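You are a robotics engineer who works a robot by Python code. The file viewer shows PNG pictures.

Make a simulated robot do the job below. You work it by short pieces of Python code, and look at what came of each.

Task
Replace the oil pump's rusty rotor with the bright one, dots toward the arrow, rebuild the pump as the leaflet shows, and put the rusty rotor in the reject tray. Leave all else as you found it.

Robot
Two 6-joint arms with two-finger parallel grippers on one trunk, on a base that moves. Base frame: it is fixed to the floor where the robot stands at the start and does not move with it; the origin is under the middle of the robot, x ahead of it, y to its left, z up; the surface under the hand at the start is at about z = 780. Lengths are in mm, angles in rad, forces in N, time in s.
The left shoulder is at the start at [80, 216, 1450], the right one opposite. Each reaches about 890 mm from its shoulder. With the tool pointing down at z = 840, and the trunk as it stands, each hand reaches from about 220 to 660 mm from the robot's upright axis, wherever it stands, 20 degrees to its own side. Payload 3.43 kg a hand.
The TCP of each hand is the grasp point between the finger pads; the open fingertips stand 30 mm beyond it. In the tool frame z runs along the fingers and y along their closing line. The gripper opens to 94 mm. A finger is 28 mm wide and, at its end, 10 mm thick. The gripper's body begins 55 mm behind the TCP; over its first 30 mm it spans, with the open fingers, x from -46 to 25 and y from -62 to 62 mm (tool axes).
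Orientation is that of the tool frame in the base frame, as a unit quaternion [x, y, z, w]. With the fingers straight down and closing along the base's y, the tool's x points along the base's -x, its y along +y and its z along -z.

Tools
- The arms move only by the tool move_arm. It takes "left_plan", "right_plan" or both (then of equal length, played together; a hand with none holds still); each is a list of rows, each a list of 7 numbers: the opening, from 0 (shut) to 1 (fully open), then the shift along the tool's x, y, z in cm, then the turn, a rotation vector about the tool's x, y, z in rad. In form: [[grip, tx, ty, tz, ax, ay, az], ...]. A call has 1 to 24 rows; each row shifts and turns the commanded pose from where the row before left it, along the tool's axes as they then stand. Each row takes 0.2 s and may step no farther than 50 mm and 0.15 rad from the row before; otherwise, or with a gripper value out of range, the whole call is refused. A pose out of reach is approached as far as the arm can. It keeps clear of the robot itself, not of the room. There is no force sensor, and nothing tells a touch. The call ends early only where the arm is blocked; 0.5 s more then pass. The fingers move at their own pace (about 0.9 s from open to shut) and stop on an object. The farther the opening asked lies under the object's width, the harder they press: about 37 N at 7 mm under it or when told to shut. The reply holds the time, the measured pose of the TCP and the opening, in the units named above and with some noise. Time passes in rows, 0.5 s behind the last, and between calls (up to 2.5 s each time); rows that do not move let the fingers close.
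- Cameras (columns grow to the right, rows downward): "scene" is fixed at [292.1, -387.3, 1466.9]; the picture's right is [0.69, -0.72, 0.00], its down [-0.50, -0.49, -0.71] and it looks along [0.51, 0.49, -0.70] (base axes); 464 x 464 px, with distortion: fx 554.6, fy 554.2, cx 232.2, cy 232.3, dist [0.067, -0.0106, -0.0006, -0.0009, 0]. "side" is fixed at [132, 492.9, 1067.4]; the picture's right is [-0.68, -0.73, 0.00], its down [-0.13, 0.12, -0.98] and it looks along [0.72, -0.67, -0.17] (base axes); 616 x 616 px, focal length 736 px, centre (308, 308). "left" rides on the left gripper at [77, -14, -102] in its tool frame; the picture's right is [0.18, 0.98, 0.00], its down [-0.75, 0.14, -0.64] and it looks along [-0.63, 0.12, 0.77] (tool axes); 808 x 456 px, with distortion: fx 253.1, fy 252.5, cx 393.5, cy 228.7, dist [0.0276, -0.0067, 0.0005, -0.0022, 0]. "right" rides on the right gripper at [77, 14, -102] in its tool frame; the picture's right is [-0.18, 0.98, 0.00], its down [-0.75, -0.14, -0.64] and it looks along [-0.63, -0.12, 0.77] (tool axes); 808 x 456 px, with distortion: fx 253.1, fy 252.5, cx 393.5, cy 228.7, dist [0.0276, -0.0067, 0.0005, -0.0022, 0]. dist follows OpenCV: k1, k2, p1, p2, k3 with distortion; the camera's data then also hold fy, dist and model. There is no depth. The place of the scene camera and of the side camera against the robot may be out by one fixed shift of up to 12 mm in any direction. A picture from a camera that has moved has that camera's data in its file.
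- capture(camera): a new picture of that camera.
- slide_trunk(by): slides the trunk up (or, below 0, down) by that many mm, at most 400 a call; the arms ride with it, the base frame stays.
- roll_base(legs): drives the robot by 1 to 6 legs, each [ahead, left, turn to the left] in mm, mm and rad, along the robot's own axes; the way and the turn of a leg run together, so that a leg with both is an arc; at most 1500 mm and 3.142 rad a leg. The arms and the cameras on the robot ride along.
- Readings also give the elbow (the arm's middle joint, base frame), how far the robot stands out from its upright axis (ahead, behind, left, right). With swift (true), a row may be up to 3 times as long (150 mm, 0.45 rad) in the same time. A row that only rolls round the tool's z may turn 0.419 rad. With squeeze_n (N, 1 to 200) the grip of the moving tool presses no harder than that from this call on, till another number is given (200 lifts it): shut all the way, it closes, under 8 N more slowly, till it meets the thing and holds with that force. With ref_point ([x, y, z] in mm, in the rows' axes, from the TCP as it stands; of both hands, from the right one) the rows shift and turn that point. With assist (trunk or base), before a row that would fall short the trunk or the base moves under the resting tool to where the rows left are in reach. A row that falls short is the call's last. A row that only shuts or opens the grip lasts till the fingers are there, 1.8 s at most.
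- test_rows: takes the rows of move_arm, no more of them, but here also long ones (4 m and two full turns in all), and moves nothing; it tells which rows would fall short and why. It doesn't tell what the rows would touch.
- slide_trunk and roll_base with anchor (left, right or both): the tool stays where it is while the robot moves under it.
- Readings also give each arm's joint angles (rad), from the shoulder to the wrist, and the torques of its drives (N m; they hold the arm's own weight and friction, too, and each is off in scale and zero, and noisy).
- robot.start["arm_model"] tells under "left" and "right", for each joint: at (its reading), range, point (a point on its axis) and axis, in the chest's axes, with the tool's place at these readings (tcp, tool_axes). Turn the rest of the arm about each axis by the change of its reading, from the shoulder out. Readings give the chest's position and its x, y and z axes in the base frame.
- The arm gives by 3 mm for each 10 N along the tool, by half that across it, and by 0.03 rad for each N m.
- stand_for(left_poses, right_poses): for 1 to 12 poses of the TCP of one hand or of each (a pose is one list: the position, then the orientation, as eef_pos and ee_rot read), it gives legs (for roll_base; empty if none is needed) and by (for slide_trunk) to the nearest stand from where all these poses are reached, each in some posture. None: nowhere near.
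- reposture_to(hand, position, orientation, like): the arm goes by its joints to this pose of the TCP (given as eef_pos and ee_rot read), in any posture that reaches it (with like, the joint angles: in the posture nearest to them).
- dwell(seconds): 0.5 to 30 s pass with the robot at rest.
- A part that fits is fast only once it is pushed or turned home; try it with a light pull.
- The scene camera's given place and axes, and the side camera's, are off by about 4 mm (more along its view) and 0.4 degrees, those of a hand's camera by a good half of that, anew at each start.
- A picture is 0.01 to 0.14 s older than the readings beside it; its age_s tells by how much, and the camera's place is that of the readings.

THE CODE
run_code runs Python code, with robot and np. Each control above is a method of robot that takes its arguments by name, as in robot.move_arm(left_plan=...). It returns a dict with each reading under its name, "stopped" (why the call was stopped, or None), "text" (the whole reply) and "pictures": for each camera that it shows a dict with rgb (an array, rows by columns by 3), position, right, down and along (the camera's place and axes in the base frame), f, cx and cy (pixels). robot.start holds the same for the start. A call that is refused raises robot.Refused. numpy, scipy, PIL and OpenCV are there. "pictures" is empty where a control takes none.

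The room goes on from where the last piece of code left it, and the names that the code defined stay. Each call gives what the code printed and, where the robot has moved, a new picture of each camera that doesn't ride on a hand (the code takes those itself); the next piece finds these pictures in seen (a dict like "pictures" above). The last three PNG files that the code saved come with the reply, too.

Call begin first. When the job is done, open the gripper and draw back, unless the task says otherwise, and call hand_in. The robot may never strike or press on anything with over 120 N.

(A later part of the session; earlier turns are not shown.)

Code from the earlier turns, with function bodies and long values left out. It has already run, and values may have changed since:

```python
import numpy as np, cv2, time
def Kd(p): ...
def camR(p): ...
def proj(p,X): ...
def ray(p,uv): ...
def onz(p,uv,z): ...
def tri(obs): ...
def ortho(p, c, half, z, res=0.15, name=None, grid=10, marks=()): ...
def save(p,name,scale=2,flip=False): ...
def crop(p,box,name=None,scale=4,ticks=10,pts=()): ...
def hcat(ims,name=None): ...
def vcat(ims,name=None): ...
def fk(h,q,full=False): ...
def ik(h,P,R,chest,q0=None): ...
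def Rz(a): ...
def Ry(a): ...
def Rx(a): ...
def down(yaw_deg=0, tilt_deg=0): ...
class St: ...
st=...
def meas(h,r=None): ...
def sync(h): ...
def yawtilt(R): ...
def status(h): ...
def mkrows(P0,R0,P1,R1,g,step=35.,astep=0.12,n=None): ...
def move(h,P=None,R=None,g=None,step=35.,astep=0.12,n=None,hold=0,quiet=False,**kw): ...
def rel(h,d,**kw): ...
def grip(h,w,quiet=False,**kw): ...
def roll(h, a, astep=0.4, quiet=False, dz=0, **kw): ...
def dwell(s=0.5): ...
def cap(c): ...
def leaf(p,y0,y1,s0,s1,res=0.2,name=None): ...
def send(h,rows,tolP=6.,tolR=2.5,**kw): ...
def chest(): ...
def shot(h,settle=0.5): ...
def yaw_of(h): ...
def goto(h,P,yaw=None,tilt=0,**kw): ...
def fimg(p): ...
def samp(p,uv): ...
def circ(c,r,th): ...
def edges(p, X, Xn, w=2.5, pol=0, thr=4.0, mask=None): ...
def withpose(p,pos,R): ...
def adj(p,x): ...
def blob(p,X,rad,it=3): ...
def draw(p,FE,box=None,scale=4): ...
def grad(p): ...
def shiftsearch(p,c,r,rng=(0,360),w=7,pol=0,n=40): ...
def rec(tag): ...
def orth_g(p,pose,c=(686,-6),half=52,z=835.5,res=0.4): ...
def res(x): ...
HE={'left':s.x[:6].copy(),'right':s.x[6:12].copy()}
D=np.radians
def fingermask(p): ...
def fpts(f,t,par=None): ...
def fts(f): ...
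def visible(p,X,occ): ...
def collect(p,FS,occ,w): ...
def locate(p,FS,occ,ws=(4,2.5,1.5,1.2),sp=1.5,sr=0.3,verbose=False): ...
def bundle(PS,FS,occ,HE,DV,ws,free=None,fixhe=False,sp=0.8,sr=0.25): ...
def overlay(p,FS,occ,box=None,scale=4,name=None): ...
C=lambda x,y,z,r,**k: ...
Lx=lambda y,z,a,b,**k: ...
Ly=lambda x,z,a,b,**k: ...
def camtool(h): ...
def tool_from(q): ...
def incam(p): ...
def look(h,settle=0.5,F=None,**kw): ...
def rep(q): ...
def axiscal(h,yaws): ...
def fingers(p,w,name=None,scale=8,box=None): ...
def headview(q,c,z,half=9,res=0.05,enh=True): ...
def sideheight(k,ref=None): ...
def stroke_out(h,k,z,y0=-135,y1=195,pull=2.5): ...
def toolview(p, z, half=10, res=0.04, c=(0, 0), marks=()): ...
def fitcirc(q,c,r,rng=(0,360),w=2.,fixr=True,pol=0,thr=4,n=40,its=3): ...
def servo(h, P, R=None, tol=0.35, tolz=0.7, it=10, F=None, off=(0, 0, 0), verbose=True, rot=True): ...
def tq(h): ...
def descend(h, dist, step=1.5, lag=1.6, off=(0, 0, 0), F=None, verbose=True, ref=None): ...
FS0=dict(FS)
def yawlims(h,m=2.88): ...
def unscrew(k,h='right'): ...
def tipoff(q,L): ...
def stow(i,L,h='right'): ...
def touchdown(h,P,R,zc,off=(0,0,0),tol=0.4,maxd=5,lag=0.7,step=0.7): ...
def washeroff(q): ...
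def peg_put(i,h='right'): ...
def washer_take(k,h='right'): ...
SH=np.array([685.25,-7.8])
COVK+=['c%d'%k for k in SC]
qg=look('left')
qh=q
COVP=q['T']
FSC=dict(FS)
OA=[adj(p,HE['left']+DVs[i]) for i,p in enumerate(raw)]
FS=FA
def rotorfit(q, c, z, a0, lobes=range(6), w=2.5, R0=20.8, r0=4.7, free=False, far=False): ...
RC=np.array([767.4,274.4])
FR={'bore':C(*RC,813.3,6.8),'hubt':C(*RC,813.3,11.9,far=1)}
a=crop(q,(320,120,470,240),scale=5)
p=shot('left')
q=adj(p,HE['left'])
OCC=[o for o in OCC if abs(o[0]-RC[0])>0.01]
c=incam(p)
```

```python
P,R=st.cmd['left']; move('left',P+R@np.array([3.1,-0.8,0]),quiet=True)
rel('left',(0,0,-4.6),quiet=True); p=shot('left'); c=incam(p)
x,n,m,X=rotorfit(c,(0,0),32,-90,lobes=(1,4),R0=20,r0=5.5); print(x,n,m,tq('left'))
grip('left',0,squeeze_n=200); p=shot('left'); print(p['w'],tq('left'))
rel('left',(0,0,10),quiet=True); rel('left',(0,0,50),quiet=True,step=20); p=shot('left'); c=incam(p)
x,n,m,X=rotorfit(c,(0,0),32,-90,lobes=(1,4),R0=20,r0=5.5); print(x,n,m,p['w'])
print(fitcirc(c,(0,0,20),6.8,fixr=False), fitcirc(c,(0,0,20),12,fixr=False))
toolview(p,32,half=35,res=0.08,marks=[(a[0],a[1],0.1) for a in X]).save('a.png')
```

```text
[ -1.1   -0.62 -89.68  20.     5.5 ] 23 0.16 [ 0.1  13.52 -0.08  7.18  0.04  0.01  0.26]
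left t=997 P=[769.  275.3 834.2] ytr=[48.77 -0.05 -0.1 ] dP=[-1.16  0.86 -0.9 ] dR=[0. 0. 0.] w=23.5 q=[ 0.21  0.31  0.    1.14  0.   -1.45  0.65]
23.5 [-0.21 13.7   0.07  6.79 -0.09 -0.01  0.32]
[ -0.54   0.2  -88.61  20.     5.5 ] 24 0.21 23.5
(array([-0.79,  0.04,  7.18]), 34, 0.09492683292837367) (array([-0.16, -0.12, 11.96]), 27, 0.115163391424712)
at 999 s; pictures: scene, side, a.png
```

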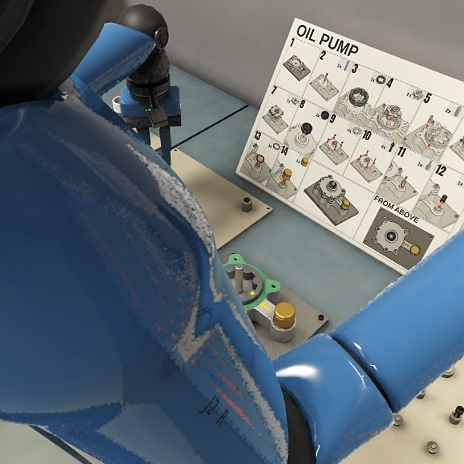

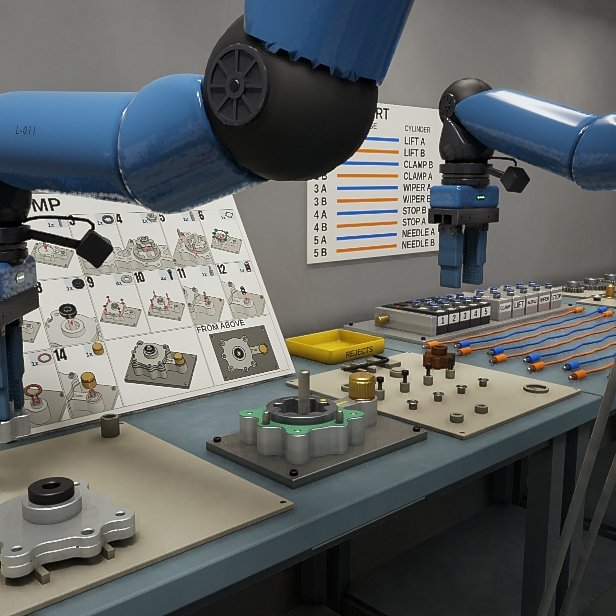

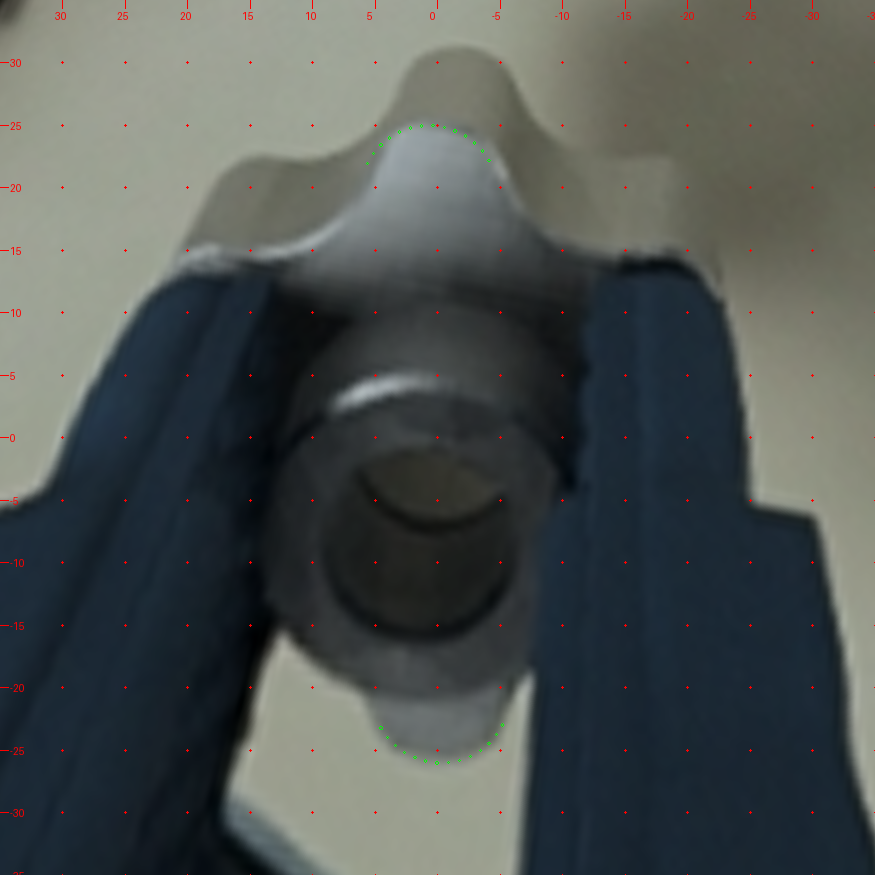

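```python
goto('left',(760,250,935),0.6,quiet=True,step=25); goto('left',(*SH,935),0.6,quiet=True,step=25)
q=look('left'); print(rep(q)); c=incam(q)
x,n,m,X=rotorfit(c,(0,0),32,-90,lobes=(1,4),R0=20,r0=5.5); print(x,n,m,q['w'])
print(fitcirc(c,(0,0,20),6.8,fixr=False), fitcirc(c,(0,0,20),12,fixr=False))
FS.pop('shaft',None); FS.pop('odot',None)
off=(-0.5,0.1,49)
q=servo('left',(*SH,875),down(0.6),off=off,tol=0.5)
q=servo('left',(*SH,867.5),down(0.6),off=off,tol=0.3)
s1=crop(cap('side'),(260,330,350,400),scale=8)
b,q=descend('left',7.5,1.5,off=off,lag=1.8)
hcat([s1,crop(cap('side'),(260,330,350,400),scale=8)],'a.png')
```

```text
vis [686.49  -8.76 934.72] ytr [ 0.7  -0.17 -0.05]  vis-cmd [ 1.24 -0.96 -0.28] fit (429, 0.113) dx [ 0.67 -0.25  0.62 -0.   -0.11 -0.05]
[ -0.19   0.23 -89.91  20.     5.5 ] 27 0.22 23.5
(array([-0.26, -0.29,  6.48]), 34, 0.20689717391709495) (array([-0.13, -0.01, 11.88]), 24, 0.12659581777497098)
servo left 1 err [-0.04 -0.01 -0.24] eR 0.19 (384, 0.115)
servo left 3 err [-0.33 -0.05 -0.38] eR 0.19 (367, 0.107)
  aim 915.0 pt [685.19  -7.98 866.12] lag 0.12 w 23.5 [ 0.58 12.12  8.13  0.06 -0.09  0.25]
  aim 913.5 pt [684.08  -7.81 865.2 ] lag 0.71 w 23.5 [-0.03 13.01  8.36  0.05 -0.02  0.32]
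  aim 912.0 pt [684.46  -7.96 863.26] lag 0.26 w 23.5 [ 0.13 12.21  7.34  0.07 -0.07  0.3 ]
  aim 910.5 pt [684.78  -7.91 861.62] lag 0.12 w 23.5 [ 0.7  12.    8.09  0.08 -0.06  0.3 ]
  aim 909.0 pt [684.97  -7.95 859.92] lag -0.08 w 23.5 [ 0.57 12.16  8.52  0.13 -0.06  0.21]
at 1016 s; pictures: scene, side, a.png
```

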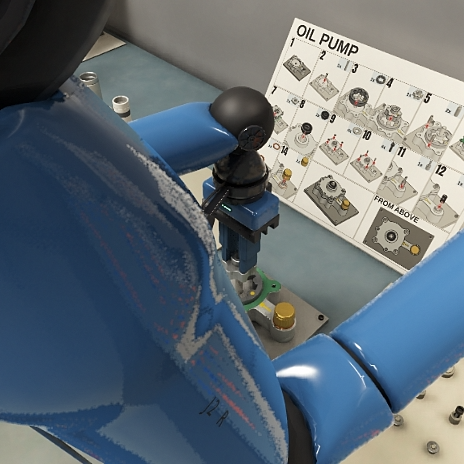

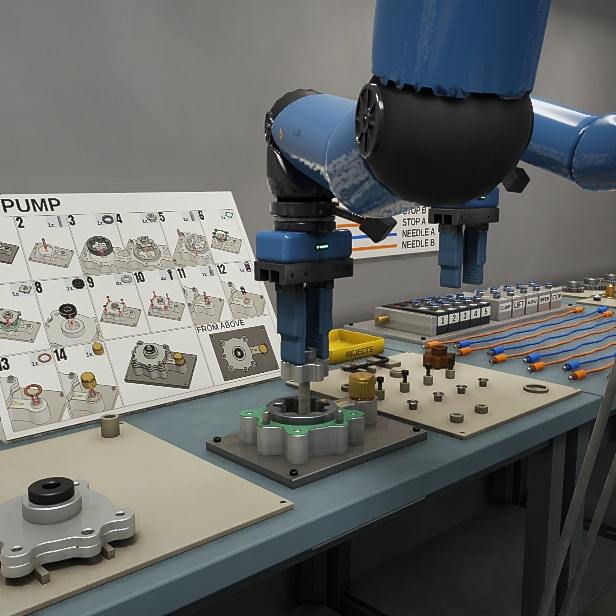

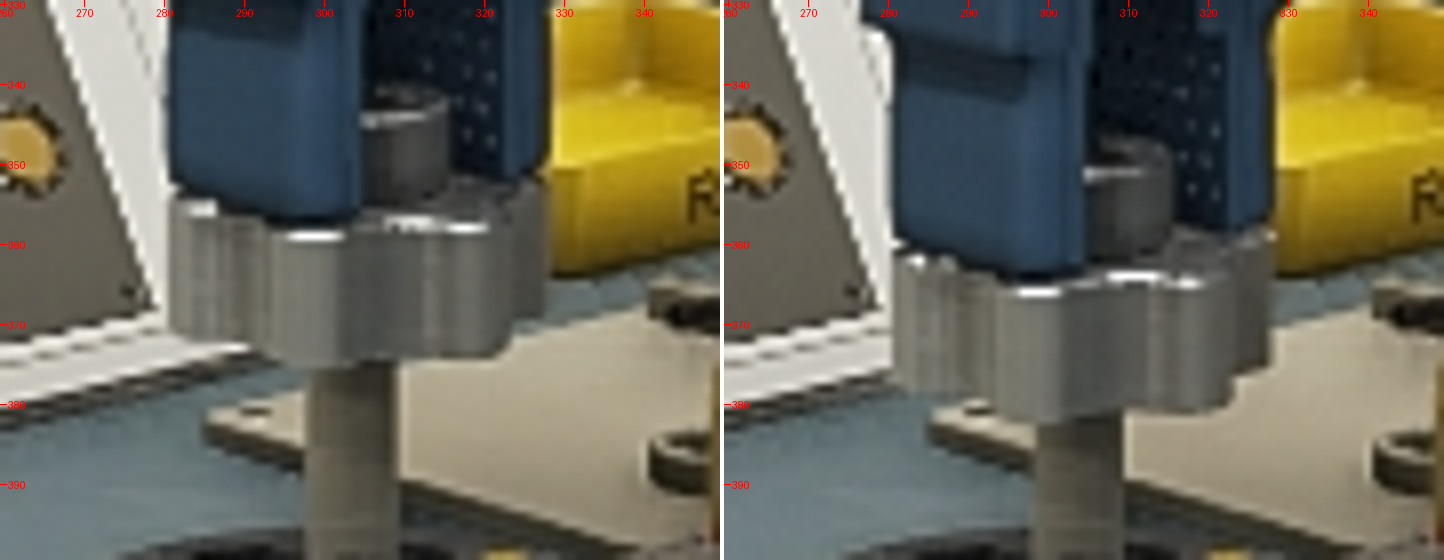

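```python
off=(-0.3,0.1,49)
b,q=descend('left',26,4,off=off,lag=2.2); assert not b
q=servo('left',(*SH,831),down(0.2),off=off,tol=0.4,it=5); print(rep(q))
b,q=descend('left',6,1.5,off=off,lag=1.8); print(b)
if not b: b,q=descend('left',17,1.7,off=off,lag=2.2)
print(b,rep(q))
hcat([crop(cap('side'),(250,360,360,440),scale=7),crop(q,(310,100,480,240),scale=4.5)],'a.png')
```

```text
aim 905.3 pt [683.69  -8.03 856.87] lag 0.59 w 23.5 [ 0.09 12.46  7.61  0.09 -0.12  0.33]
  aim 901.6 pt [684.08  -8.03 853.03] lag 0.46 w 23.5 [ 0.84 12.18  8.11  0.09 -0.1   0.31]
  aim 897.9 pt [684.16  -8.42 848.73] lag -0.12 w 23.5 [ 0.28 12.06  7.66  0.05 -0.04  0.32]
  aim 894.1 pt [684.5   -8.46 845.36] lag 0.22 w 23.5 [ 0.36 11.93  8.34  0.08 -0.07  0.32]
  aim 890.4 pt [684.8   -8.55 842.43] lag 1.00 w 23.5 [-0.08 12.1   7.63  0.11 -0.06  0.31]
  aim 886.7 pt [684.57  -8.53 838.18] lag 0.47 w 23.5 [ 0.04 11.79  7.93  0.05 -0.05  0.28]
  aim 883.0 pt [684.07  -7.74 835.22] lag 1.22 w 23.5 [ 0.32 12.41  7.9   0.11  0.06  0.32]
servo left 4 err [-0.83  0.67 -0.89] eR 0.16 (339, 0.152)
vis [684.25  -7.17 879.11] ytr [ 0.2  -0.15 -0.07]  vis-cmd [-0.7   0.73 -0.89] fit (339, 0.152) dx [ 0.67  0.09  0.04  0.07 -0.09 -0.  ]
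  aim 878.5 pt [685.67  -7.21 829.05] lag -0.44 w 23.5 [ 0.2  12.29  8.15  0.07 -0.01  0.24]
  aim 877.0 pt [685.18  -7.21 827.33] lag -0.67 w 23.5 [ 0.31 12.29  7.6   0.1  -0.01  0.3 ]
  aim 875.5 pt [685.32  -7.17 826.56] lag 0.06 w 23.5 [-0.18 12.07  7.77  0.04 -0.04  0.2 ]
  aim 874.0 pt [685.77  -7.27 825.52] lag 0.52 w 23.5 [ 0.52 12.31  7.78  0.1  -0.04  0.38]
False
  aim 872.3 pt [685.97  -7.35 823.59] lag 0.29 w 23.5 [ 0.19 12.3   8.05  0.05 -0.01  0.19]
  aim 870.6 pt [685.42  -6.76 821.62] lag 0.02 w 23.5 [ 0.4  11.96  7.98 -0.03 -0.15  0.34]
  aim 868.9 pt [685.66  -6.86 819.62] lag -0.28 w 23.5 [ 0.44 12.34  7.87 -0.02 -0.02  0.27]
  aim 867.2 pt [685.81  -7.39 818.1 ] lag -0.10 w 23.5 [ 0.48 12.51  8.    0.   -0.07  0.37]
  aim 865.5 pt [685.92  -7.44 816.2 ] lag -0.30 w 23.5 [ 0.6  12.74  8.03  0.05  0.06  0.32]
  aim 863.8 pt [685.03  -7.46 814.23] lag -0.57 w 23.5 [ 0.16 12.66  7.57  0.   -0.07  0.27]
  aim 862.1 pt [685.42  -7.38 813.24] lag 0.14 w 23.5 [ 0.01 12.    7.47 -0.04 -0.05  0.18]
  aim 860.4 pt [685.65  -7.46 811.31] lag -0.08 w 23.5 [ 0.11 12.    8.3   0.04 -0.03  0.27]
  aim 858.7 pt [685.3   -7.98 810.59] lag 0.89 w 23.5 [ 0.33 11.6   6.67  0.56 -0.08  0.32]
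  aim 857.0 pt [685.3   -7.97 810.59] lag 2.59 w 23.5 [ 0.44  8.81  5.27  0.2  -0.25  0.23]
True vis [685.08  -8.03 859.59] ytr [ 0.18 -0.09 -0.04]  vis-cmd [ 0.12 -0.13  2.59] fit (307, 0.176) dx [-0.48 -0.   -0.17  0.07 -0.06 -0.04]
at 1042 s; pictures: scene, side, a.png
```

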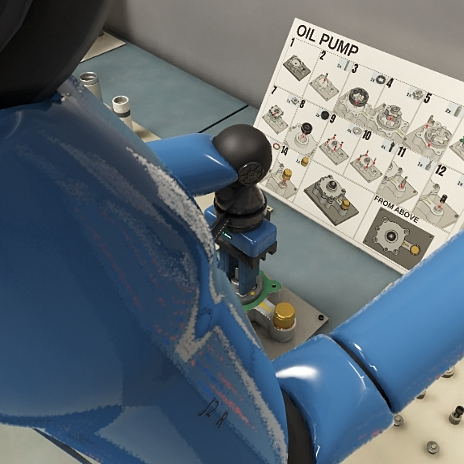

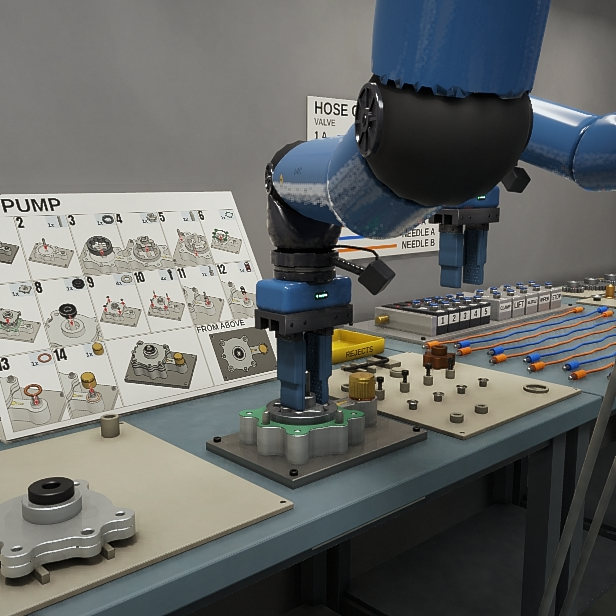

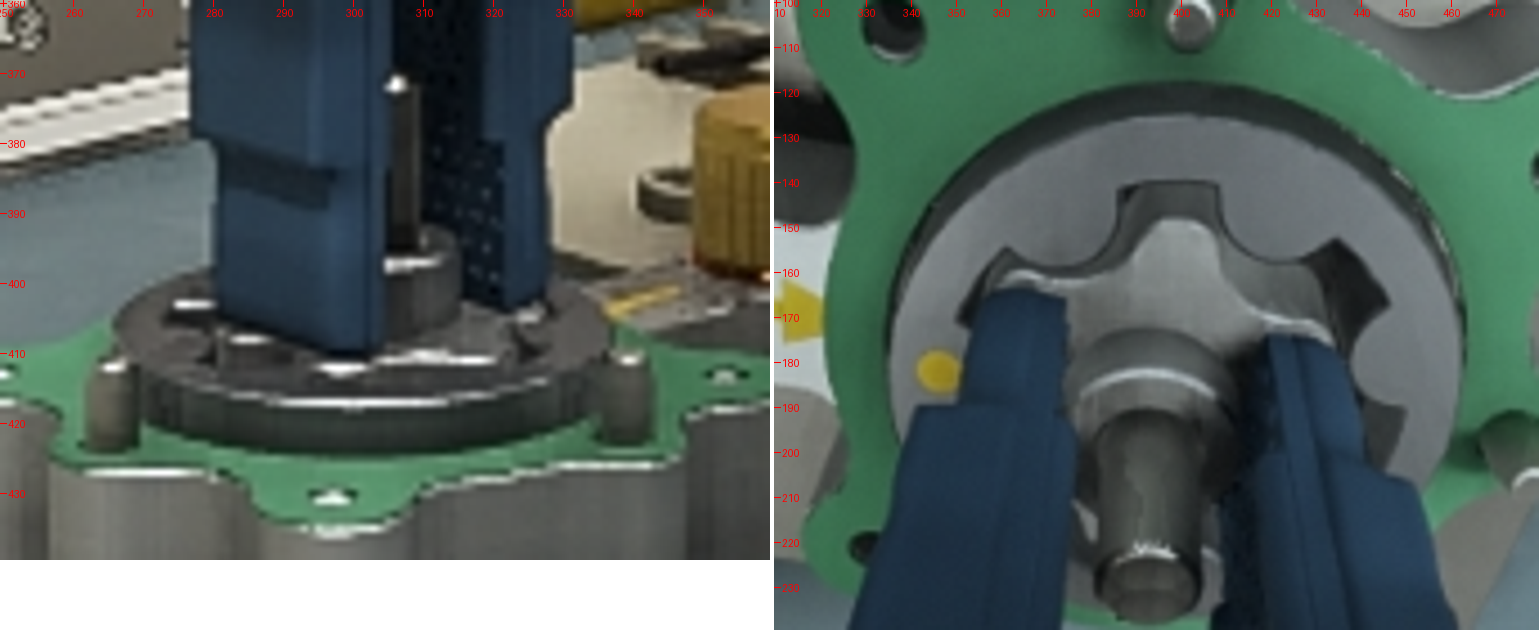

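```python
rel('left',(0,0,1.8),quiet=True); grip('left',40,quiet=True); rel('left',(0,0,50),quiet=True,step=15); grip('left',58,quiet=True)
FS['shaft']=dict(FS0['shaft'])
NP=[]
for P,yaw in [((735,-5,905),0),((685,30,905),90)]:
    goto('left',(*st.cmd['left'][0][:2],915),yaw,quiet=True); goto('left',P,yaw,quiet=True); NP.append(look('left'))
for q in NP:
    print(rotorfit(q,SH,828.4,-90,R0=20,r0=5.5)[:3], fitcirc(q,(685.1,-23.4,828.6),2.4)[0], fitcirc(q,(685.1,-35.6,828.6),2.9)[0], fitcirc(q,(*SH,865.6),5.8)[0])
print('old',rotorfit(OA[0],SH,828.4,-90,R0=20,r0=5.5)[:3],rotorfit(OA[2],SH,828.4,-90,R0=20,r0=5.5)[:3])
hcat([ortho(p,(685,-12),(58,68),828.4,0.17) for p in NP],'a.png')
goto('left',(685,100,930),quiet=True); goto('left',(690,200,930),0,quiet=True)
crop(cap('side'),(230,350,380,440),'b.png',scale=9)
```

```text
(array([684.46,  -7.89, -89.82,  20.  ,   5.47]), 84, 0.12) [684.81 -23.85   2.4 ] [685.17 -35.6    2.9 ] [685.4   -7.46   5.8 ]
(array([684.39,  -8.06, -89.49,  20.  ,   5.65]), 81, 0.18) [684.36 -23.32   2.4 ] [685.08 -35.44   3.01] [684.74  -7.09   5.8 ]
old (array([685.19,  -7.64, -90.01,  20.  ,   5.27]), 81, 0.15) (array([685.19,  -8.08, -89.97,  20.  ,   5.56]), 79, 0.19)
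at 1054 s; pictures: scene, side, a.png, b.png
```

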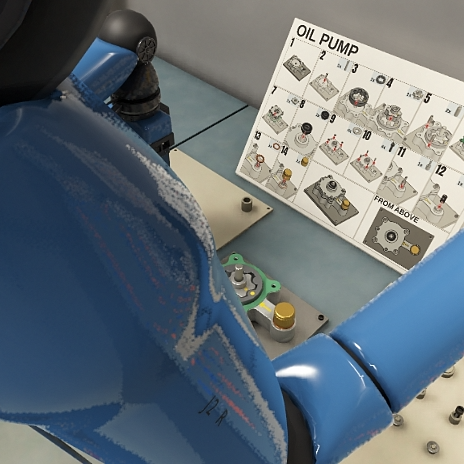

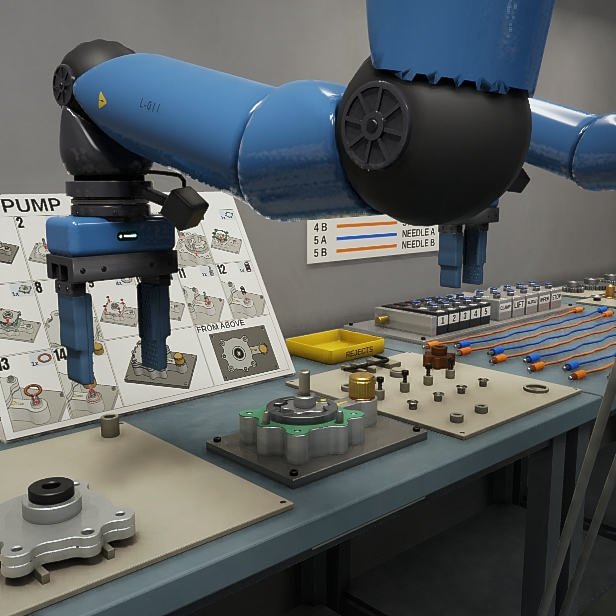

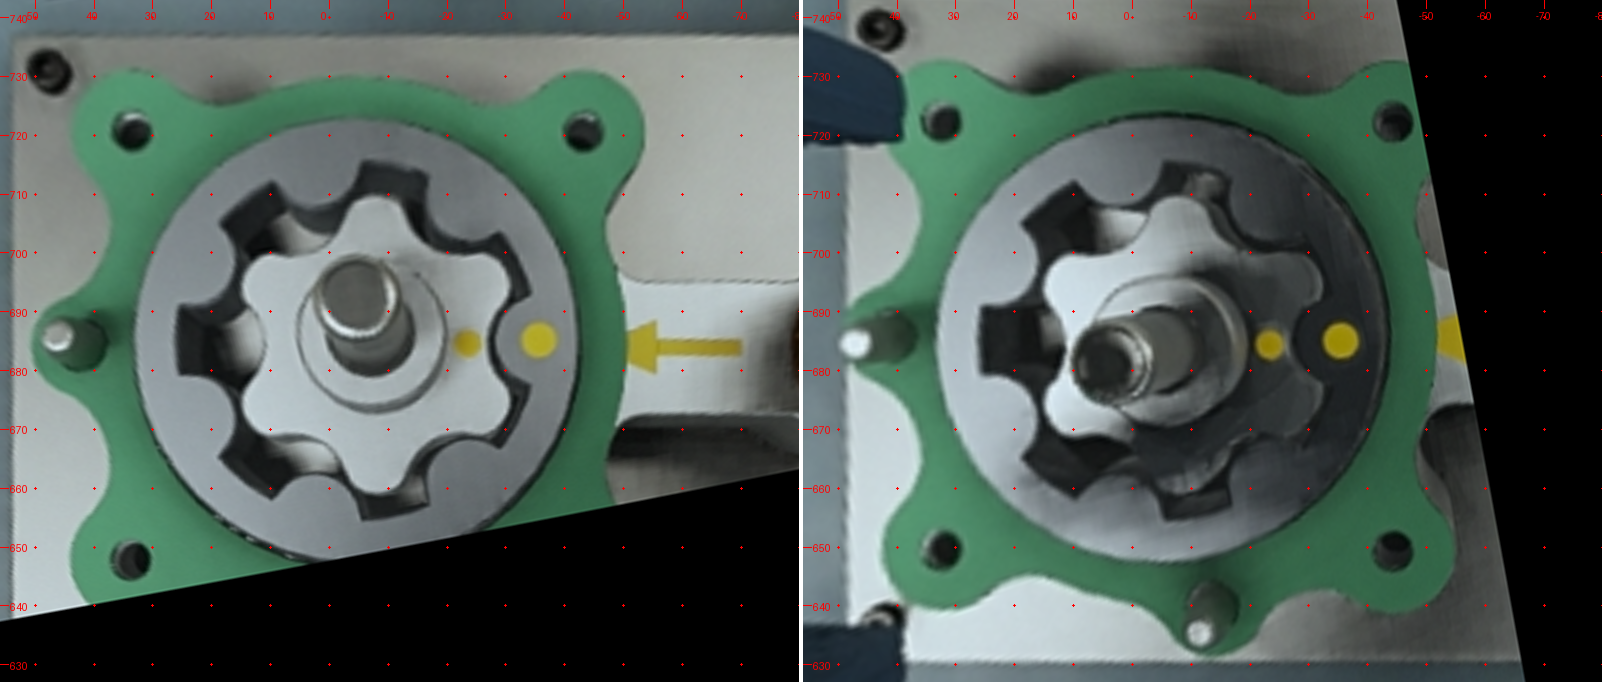

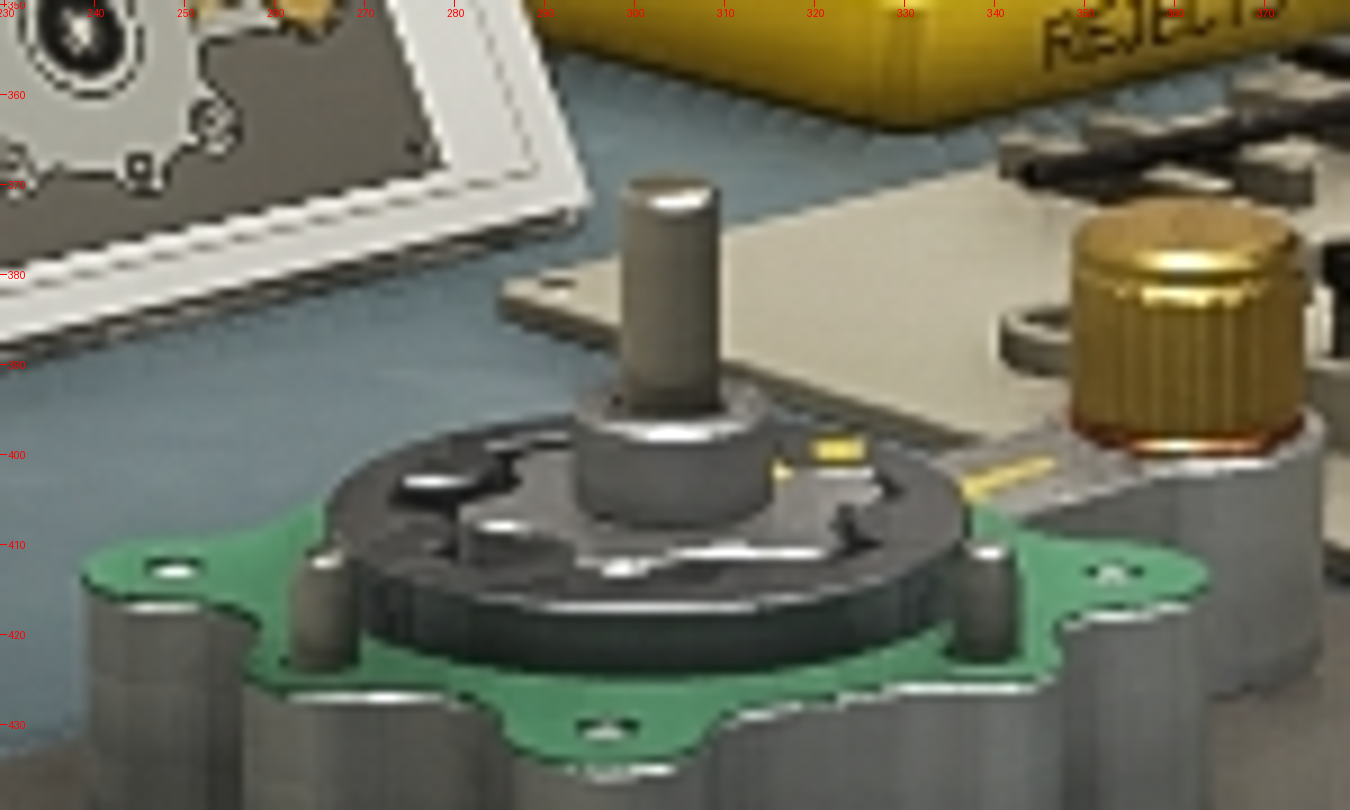

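```python
FS['odot']=C(685.14,-35.56,828.59,2.89)
goto('left',(690,100,930),90,quiet=True); grip('left',36,quiet=True); goto('left',(*SH,925),90,quiet=True)
FS.pop('shaft')
q=servo('left',(*SH,900),down(90),tol=0.6); print(rep(q))
move('left',(*SH,866),quiet=True)
q=servo('left',(*SH,863),down(90),tol=0.25,it=8); print(rep(q))
grip('left',0,squeeze_n=10); q=look('left'); print(rep(q))
grip('left',40,quiet=True); rel('left',(0,0,50),quiet=True,step=15); grip('left',58,quiet=True)
FS['shaft']=dict(FS0['shaft'])
NP=[]
for P,yaw in [((685,30,905),90),((735,-5,905),0)]:
    goto('left',(*st.cmd['left'][0][:2],915),yaw,quiet=True); goto('left',P,yaw,quiet=True); NP.append(look('left'))
for q in NP:
    print(rotorfit(q,SH,828.4,-90,R0=20,r0=5.5)[:3], fitcirc(q,(685.1,-23.4,828.6),2.4)[0], fitcirc(q,(685.1,-35.6,828.6),2.9)[0], fitcirc(q,(*SH,865.6),5.8)[0])
hcat([ortho(p,(685,-12),(58,68),828.4,0.17) for p in NP],'a.png')
```

```text
servo left 1 err [0.21 0.46 0.09] eR 0.23 (178, 0.118)
vis [685.46  -7.34 900.09] ytr [90.07 -0.01  0.22]  vis-cmd [0.21 0.46 0.09] fit (178, 0.118) dx [ 0.42  0.24 -0.65 -0.02  0.02 -0.03]
servo left 4 err [-0.25  0.17  0.37] eR 0.21 (143, 0.174)
vis [685.    -7.63 863.37] ytr [90.09  0.    0.19]  vis-cmd [-0.25  0.17  0.37] fit (143, 0.174) dx [ 0.45  0.05  0.68 -0.03 -0.   -0.03]
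left t=1068 P=[685.2  -8.9 862.9] ytr=[90.08 -0.08  0.08] dP=[-0.05 -1.1  -0.1 ] dR=[-0.08  0.08  0.08] w=23.9 q=[-0.48  0.16  0.    1.44  0.   -1.6   2.06]
vis [685.45  -7.85 863.13] ytr [90.06  0.1   0.27]  vis-cmd [ 0.2  -0.05  0.13] fit (159, 0.15) dx [-0.25  0.53  0.54 -0.01  0.02 -0.01]
(array([685.46,  -8.15, -89.68,  20.  ,   5.6 ]), 74, 0.17) [685.53 -23.49   2.4 ] [685.05 -35.58   3.05] [685.5  -8.1   5.8]
(array([685.64,  -7.91, -89.82,  20.  ,   5.46]), 84, 0.09) [686.02 -23.95   2.4 ] [685.12 -35.48   2.9 ] [685.63  -7.54   5.8 ]
at 1077 s; pictures: scene, side, a.png
```

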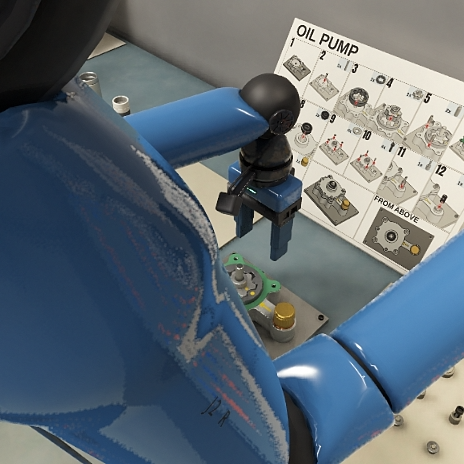

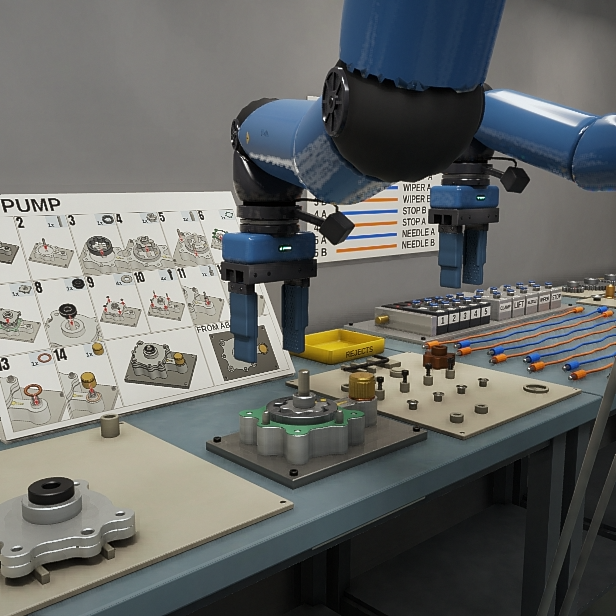

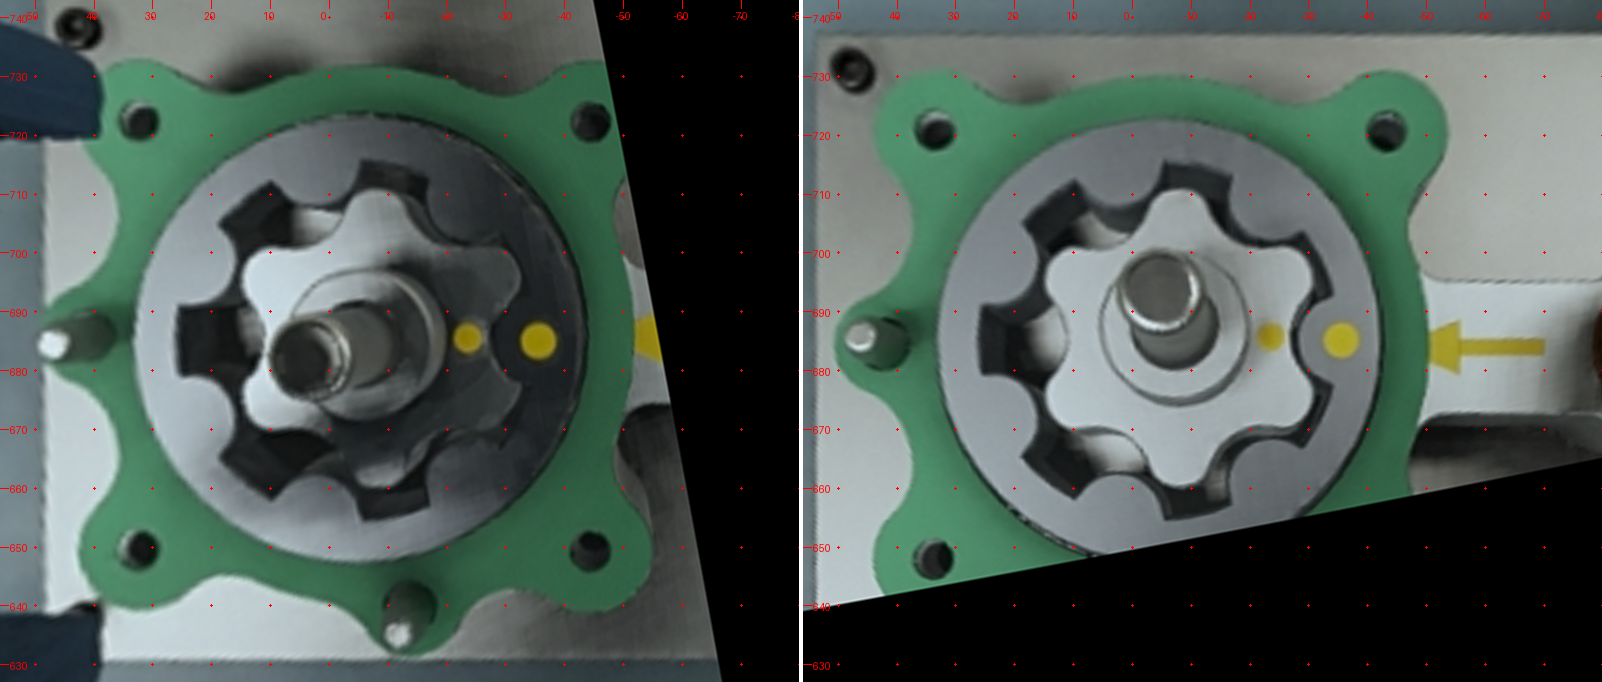

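```python
def shifted(keys,d):
    o={}
    for k in keys:
        f=dict(FSC[k]); f['par']=f['par'].copy(); f['par'][:3]+=d; o[k]=f
    return o
dC=COVP[0]-qg['T'][0]; print(dC)
FCV=shifted(COVK,dC); FCV['lbL']=FS['lbL']; FCV['lbN']=FS['lbN']; FCV['lbR']=FS['lbR']
OCCs=list(OCC); CB=SH+dC[:2]
OCC=[o for o in OCCs if o[1]<200]+[(*CB,22,849+dC[2]),(*CB,17,857+dC[2])]
goto('left',(700,150,925),0,quiet=True); goto('left',(*CB,905),0,quiet=True); goto('left',(*CB,880),0,quiet=True)
q=look('left',F=FCV); print(rep(q))
overlay(q,FCV,OCC,(250,30,560,260),5,'a.png')
```

```text
[-25.89 285.57 -28.22]
vis [659.38 275.62 878.78] ytr [0.26 0.15 0.16]  vis-cmd [ 0.02 -2.15 -1.22] fit (291, 0.265) dx [-0.62 -2.4   0.27  0.01 -0.01 -0.  ]
at 1081 s; pictures: scene, side, a.png
```

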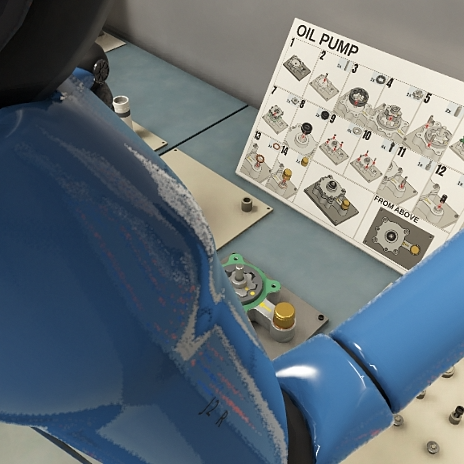

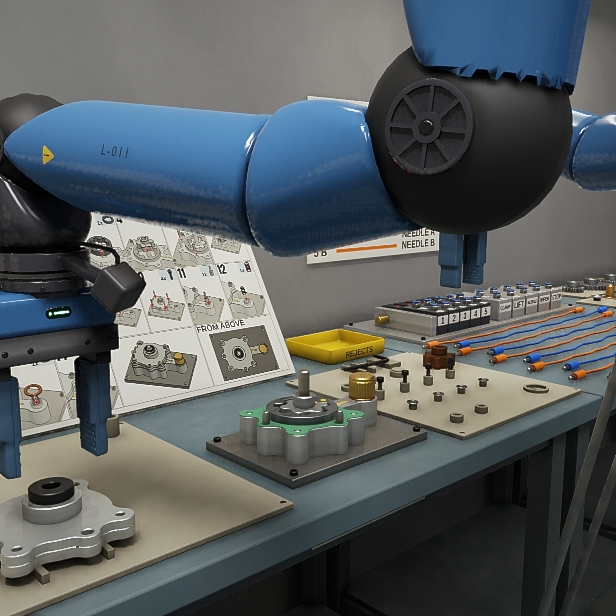

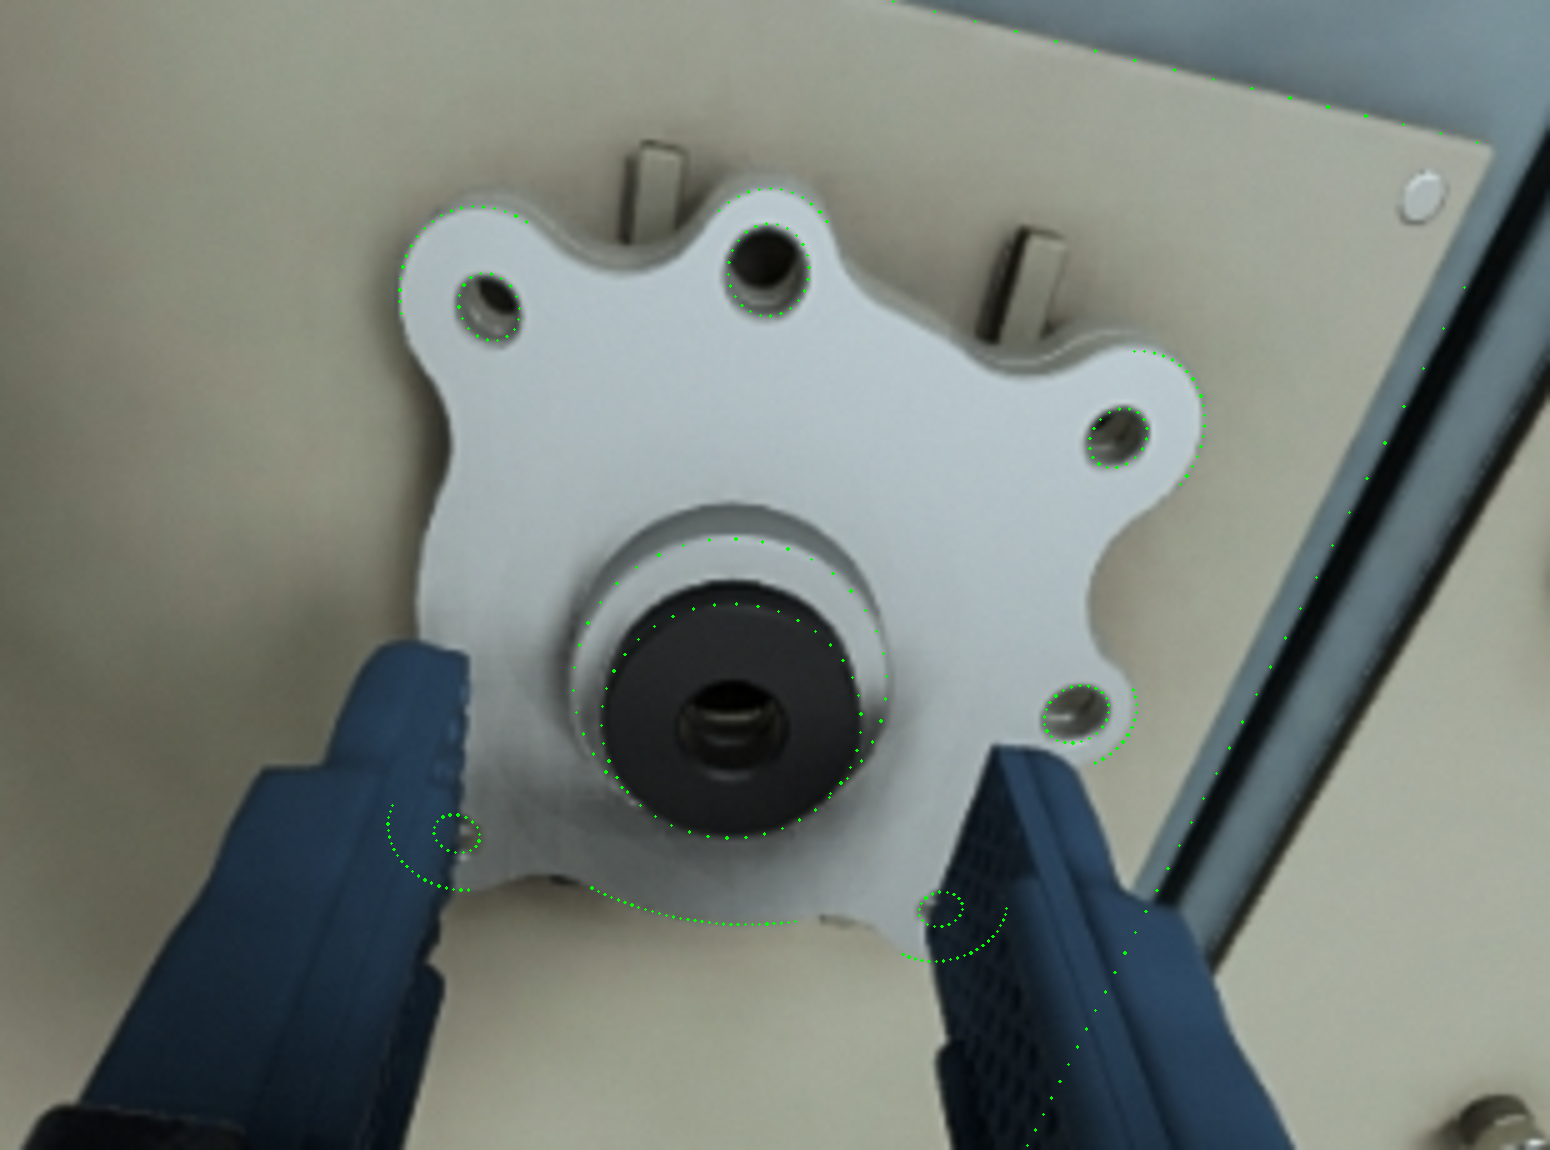

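```python
FS.pop('lbL'); FCV.pop('lbL')
q=servo('left',(*CB,865),down(0.2),F=FCV,tol=0.6,it=5); print(rep(q))
move('left',(*CB,843),quiet=True,step=12)
q=servo('left',(*CB,841.2),down(0.2),F=FCV,tol=0.4,it=4); print(rep(q))
grip('left',0,squeeze_n=200); q=look('left',F=FCV); print(rep(q),tq('left'))
rel('left',(0,0,10),quiet=True); rel('left',(0,0,85),quiet=True,step=20)
OCC=[o for o in OCCs if o[1]<200]
def cover_in_hand(p):
    # where the TCP would be if the held cover were in its seat
    FC={k:FSC[k] for k in COVK}; t,R=camtool('left'); P0=np.array([685.3,-7.8,869.]); R0=down(0.2)
    c=withpose(p,P0+R0@t,R0@R); c.pop('_mask',None)
    c=locate(c,FC,[(685,-8,22,849),(685,-8,17,857)],sr=3.,sp=3.); return tool_from(c),c
for nm,p in (('first grip',qg),('first grip, lifted',qh),('now',shot('left'))):
    (P,R),c=cover_in_hand(p); print(nm,P,yawtilt(R),c['fit'])
```

```text
servo left 1 err [ 0.01  0.14 -0.37] eR 0.15 (258, 0.27)
vis [659.37 277.91 864.63] ytr [0.31 0.04 0.1 ]  vis-cmd [ 0.01  0.14 -0.37] fit (258, 0.27) dx [-1.22 -2.52  0.69 -0.   -0.01  0.03]
servo left 3 err [-0.32  0.5  -0.48] eR 0.15 (240, 0.229)
vis [659.04 278.27 840.72] ytr [0.27 0.05 0.13]  vis-cmd [-0.32  0.5  -0.48] fit (240, 0.229) dx [-0.73 -0.32  1.14 -0.   -0.    0.01]
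left t=1088 P=[659.8 280.2 840.5] ytr=[0.34 0.   0.11] dP=[ 0.44  2.43 -0.7 ] dR=[0.11 0.   0.14] w=43.4 q=[ 0.28 -0.01  0.    1.57 -0.   -1.56 -0.27]
vis [659.18 278.   840.73] ytr [ 0.27 -0.    0.12]  vis-cmd [-0.18  0.23 -0.47] fit (252, 0.294) dx [-0.9  -0.39  1.23 -0.    0.    0.01] [ 0.13  8.29 -0.08  6.3   0.23 -0.14  0.27]
first grip [685.28  -7.89 868.87] [ 0.12 -0.11  0.38] (196, 0.166)
first grip, lifted [685.34  -7.84 868.79] [ 0.21 -0.11  0.57] (179, 0.179)
now [684.92  -7.91 869.43] [ 0.08 -0.25  0.43] (183, 0.215)
at 1091 s; pictures: scene, side
```

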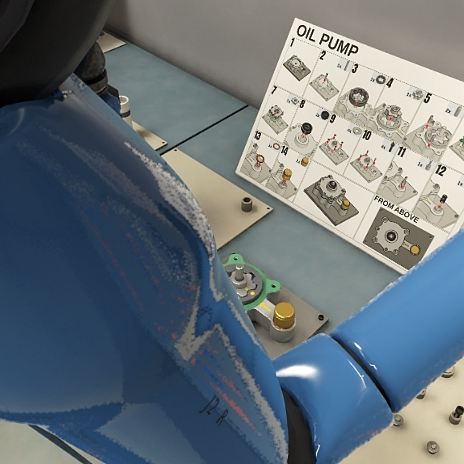

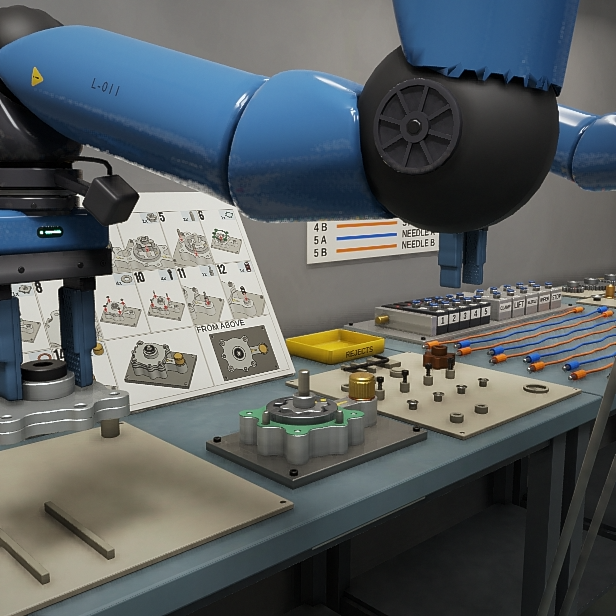

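```python
FP={k:v for k,v in FS.items() if not k.startswith('gl') and k not in('or','odot','shaft')}
OCC=OCC+[(685,-5,62,870)]
CT=np.array([684.9,-7.6])
goto('left',(680,150,937),0.1,quiet=True,step=25); goto('left',(*CT,935),0.1,quiet=True,step=25)
q=servo('left',(*CT,922),down(0.1),F=FP,tol=0.5); print(rep(q))
b,q=descend('left',12,4,F=FP,lag=2.2); assert not b
q=servo('left',(*CT,908),down(0.1),F=FP,tol=0.4)
b,q=descend('left',10,2.5,F=FP,lag=2.); assert not b
q=servo('left',(*CT,897),down(0.1),F=FP,tol=0.35,it=6)
b,q=descend('left',12,1.7,F=FP,lag=2.); print(b,rep(q))
crop(cap('side'),(230,340,380,440),'a.png',scale=9)
```

```text
servo left 6 err [-0.12 -0.18  0.25] eR 0.21 (263, 0.114)
vis [684.78  -7.78 922.25] ytr [ 0.28 -0.01  0.11]  vis-cmd [-0.12 -0.18  0.25] fit (263, 0.114) dx [ 0.85  0.13  1.63  0.02  0.06 -0.05]
  aim 918.0 pt [684.84  -7.82 917.92] lag -0.08 w 43.4 [ 0.26 12.74  8.91  0.03 -0.07  0.33]
  aim 914.0 pt [684.62  -8.47 914.46] lag 0.46 w 43.4 [ 0.   12.34  8.05  0.07 -0.05  0.33]
  aim 910.0 pt [684.81  -7.94 909.63] lag -0.37 w 43.4 [ 0.46 13.1   8.29  0.03 -0.1   0.24]
servo left 2 err [-0.19  0.26 -0.28] eR 0.24 (249, 0.15)
  aim 905.5 pt [685.39  -7.29 905.34] lag -0.16 w 43.4 [ 0.7  12.78  8.18  0.11 -0.05  0.32]
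  aim 903.0 pt [684.45  -7.81 902.9 ] lag -0.10 w 43.4 [ 0.4  12.17  8.37  0.08 -0.12  0.28]
  aim 900.5 pt [685.35  -8.13 900.71] lag 0.21 w 43.4 [ 0.13 12.5   8.18  0.08 -0.11  0.29]
  aim 898.0 pt [685.38  -7.78 898.23] lag 0.23 w 43.4 [-0.12 12.58  7.85 -0.02 -0.09  0.35]
servo left 1 err [0.07 0.12 0.51] eR 0.22 (242, 0.108)
  aim 895.5 pt [684.49  -6.74 895.28] lag -0.22 w 43.4 [-0.13 12.59  8.59 -0.02 -0.05  0.23]
  aim 894.0 pt [684.48  -7.32 894.49] lag 0.49 w 43.4 [ 0.41 12.61  8.44  0.08 -0.09  0.24]
  aim 892.5 pt [683.55  -7.51 892.75] lag 0.25 w 43.4 [-0.27 12.78  7.75  0.03 -0.1   0.37]
  aim 891.0 pt [684.1   -7.56 891.52] lag 0.52 w 43.4 [ 0.22 12.03  7.98  0.03 -0.11  0.24]
  aim 889.5 pt [684.6   -7.59 890.17] lag 0.67 w 43.4 [ 0.35 12.6   8.08  0.11 -0.05  0.3 ]
  aim 888.0 pt [685.11  -7.7  887.98] lag -0.02 w 43.4 [ 0.63 12.1   8.    0.05 -0.05  0.3 ]
  aim 886.5 pt [684.87  -6.89 887.2 ] lag 0.70 w 43.4 [ 0.23 13.49  8.17  0.1  -0.05  0.3 ]
  aim 885.0 pt [684.96  -7.49 885.07] lag 0.07 w 43.4 [ 0.48 12.28  8.37  0.06 -0.03  0.26]
False vis [684.96  -7.49 885.07] ytr [0.27 0.03 0.15]  vis-cmd [0.06 0.11 0.07] fit (228, 0.131) dx [ 0.39 -0.9  -0.61  0.02  0.06 -0.08]
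at 1123 s; pictures: scene, side, a.png
```

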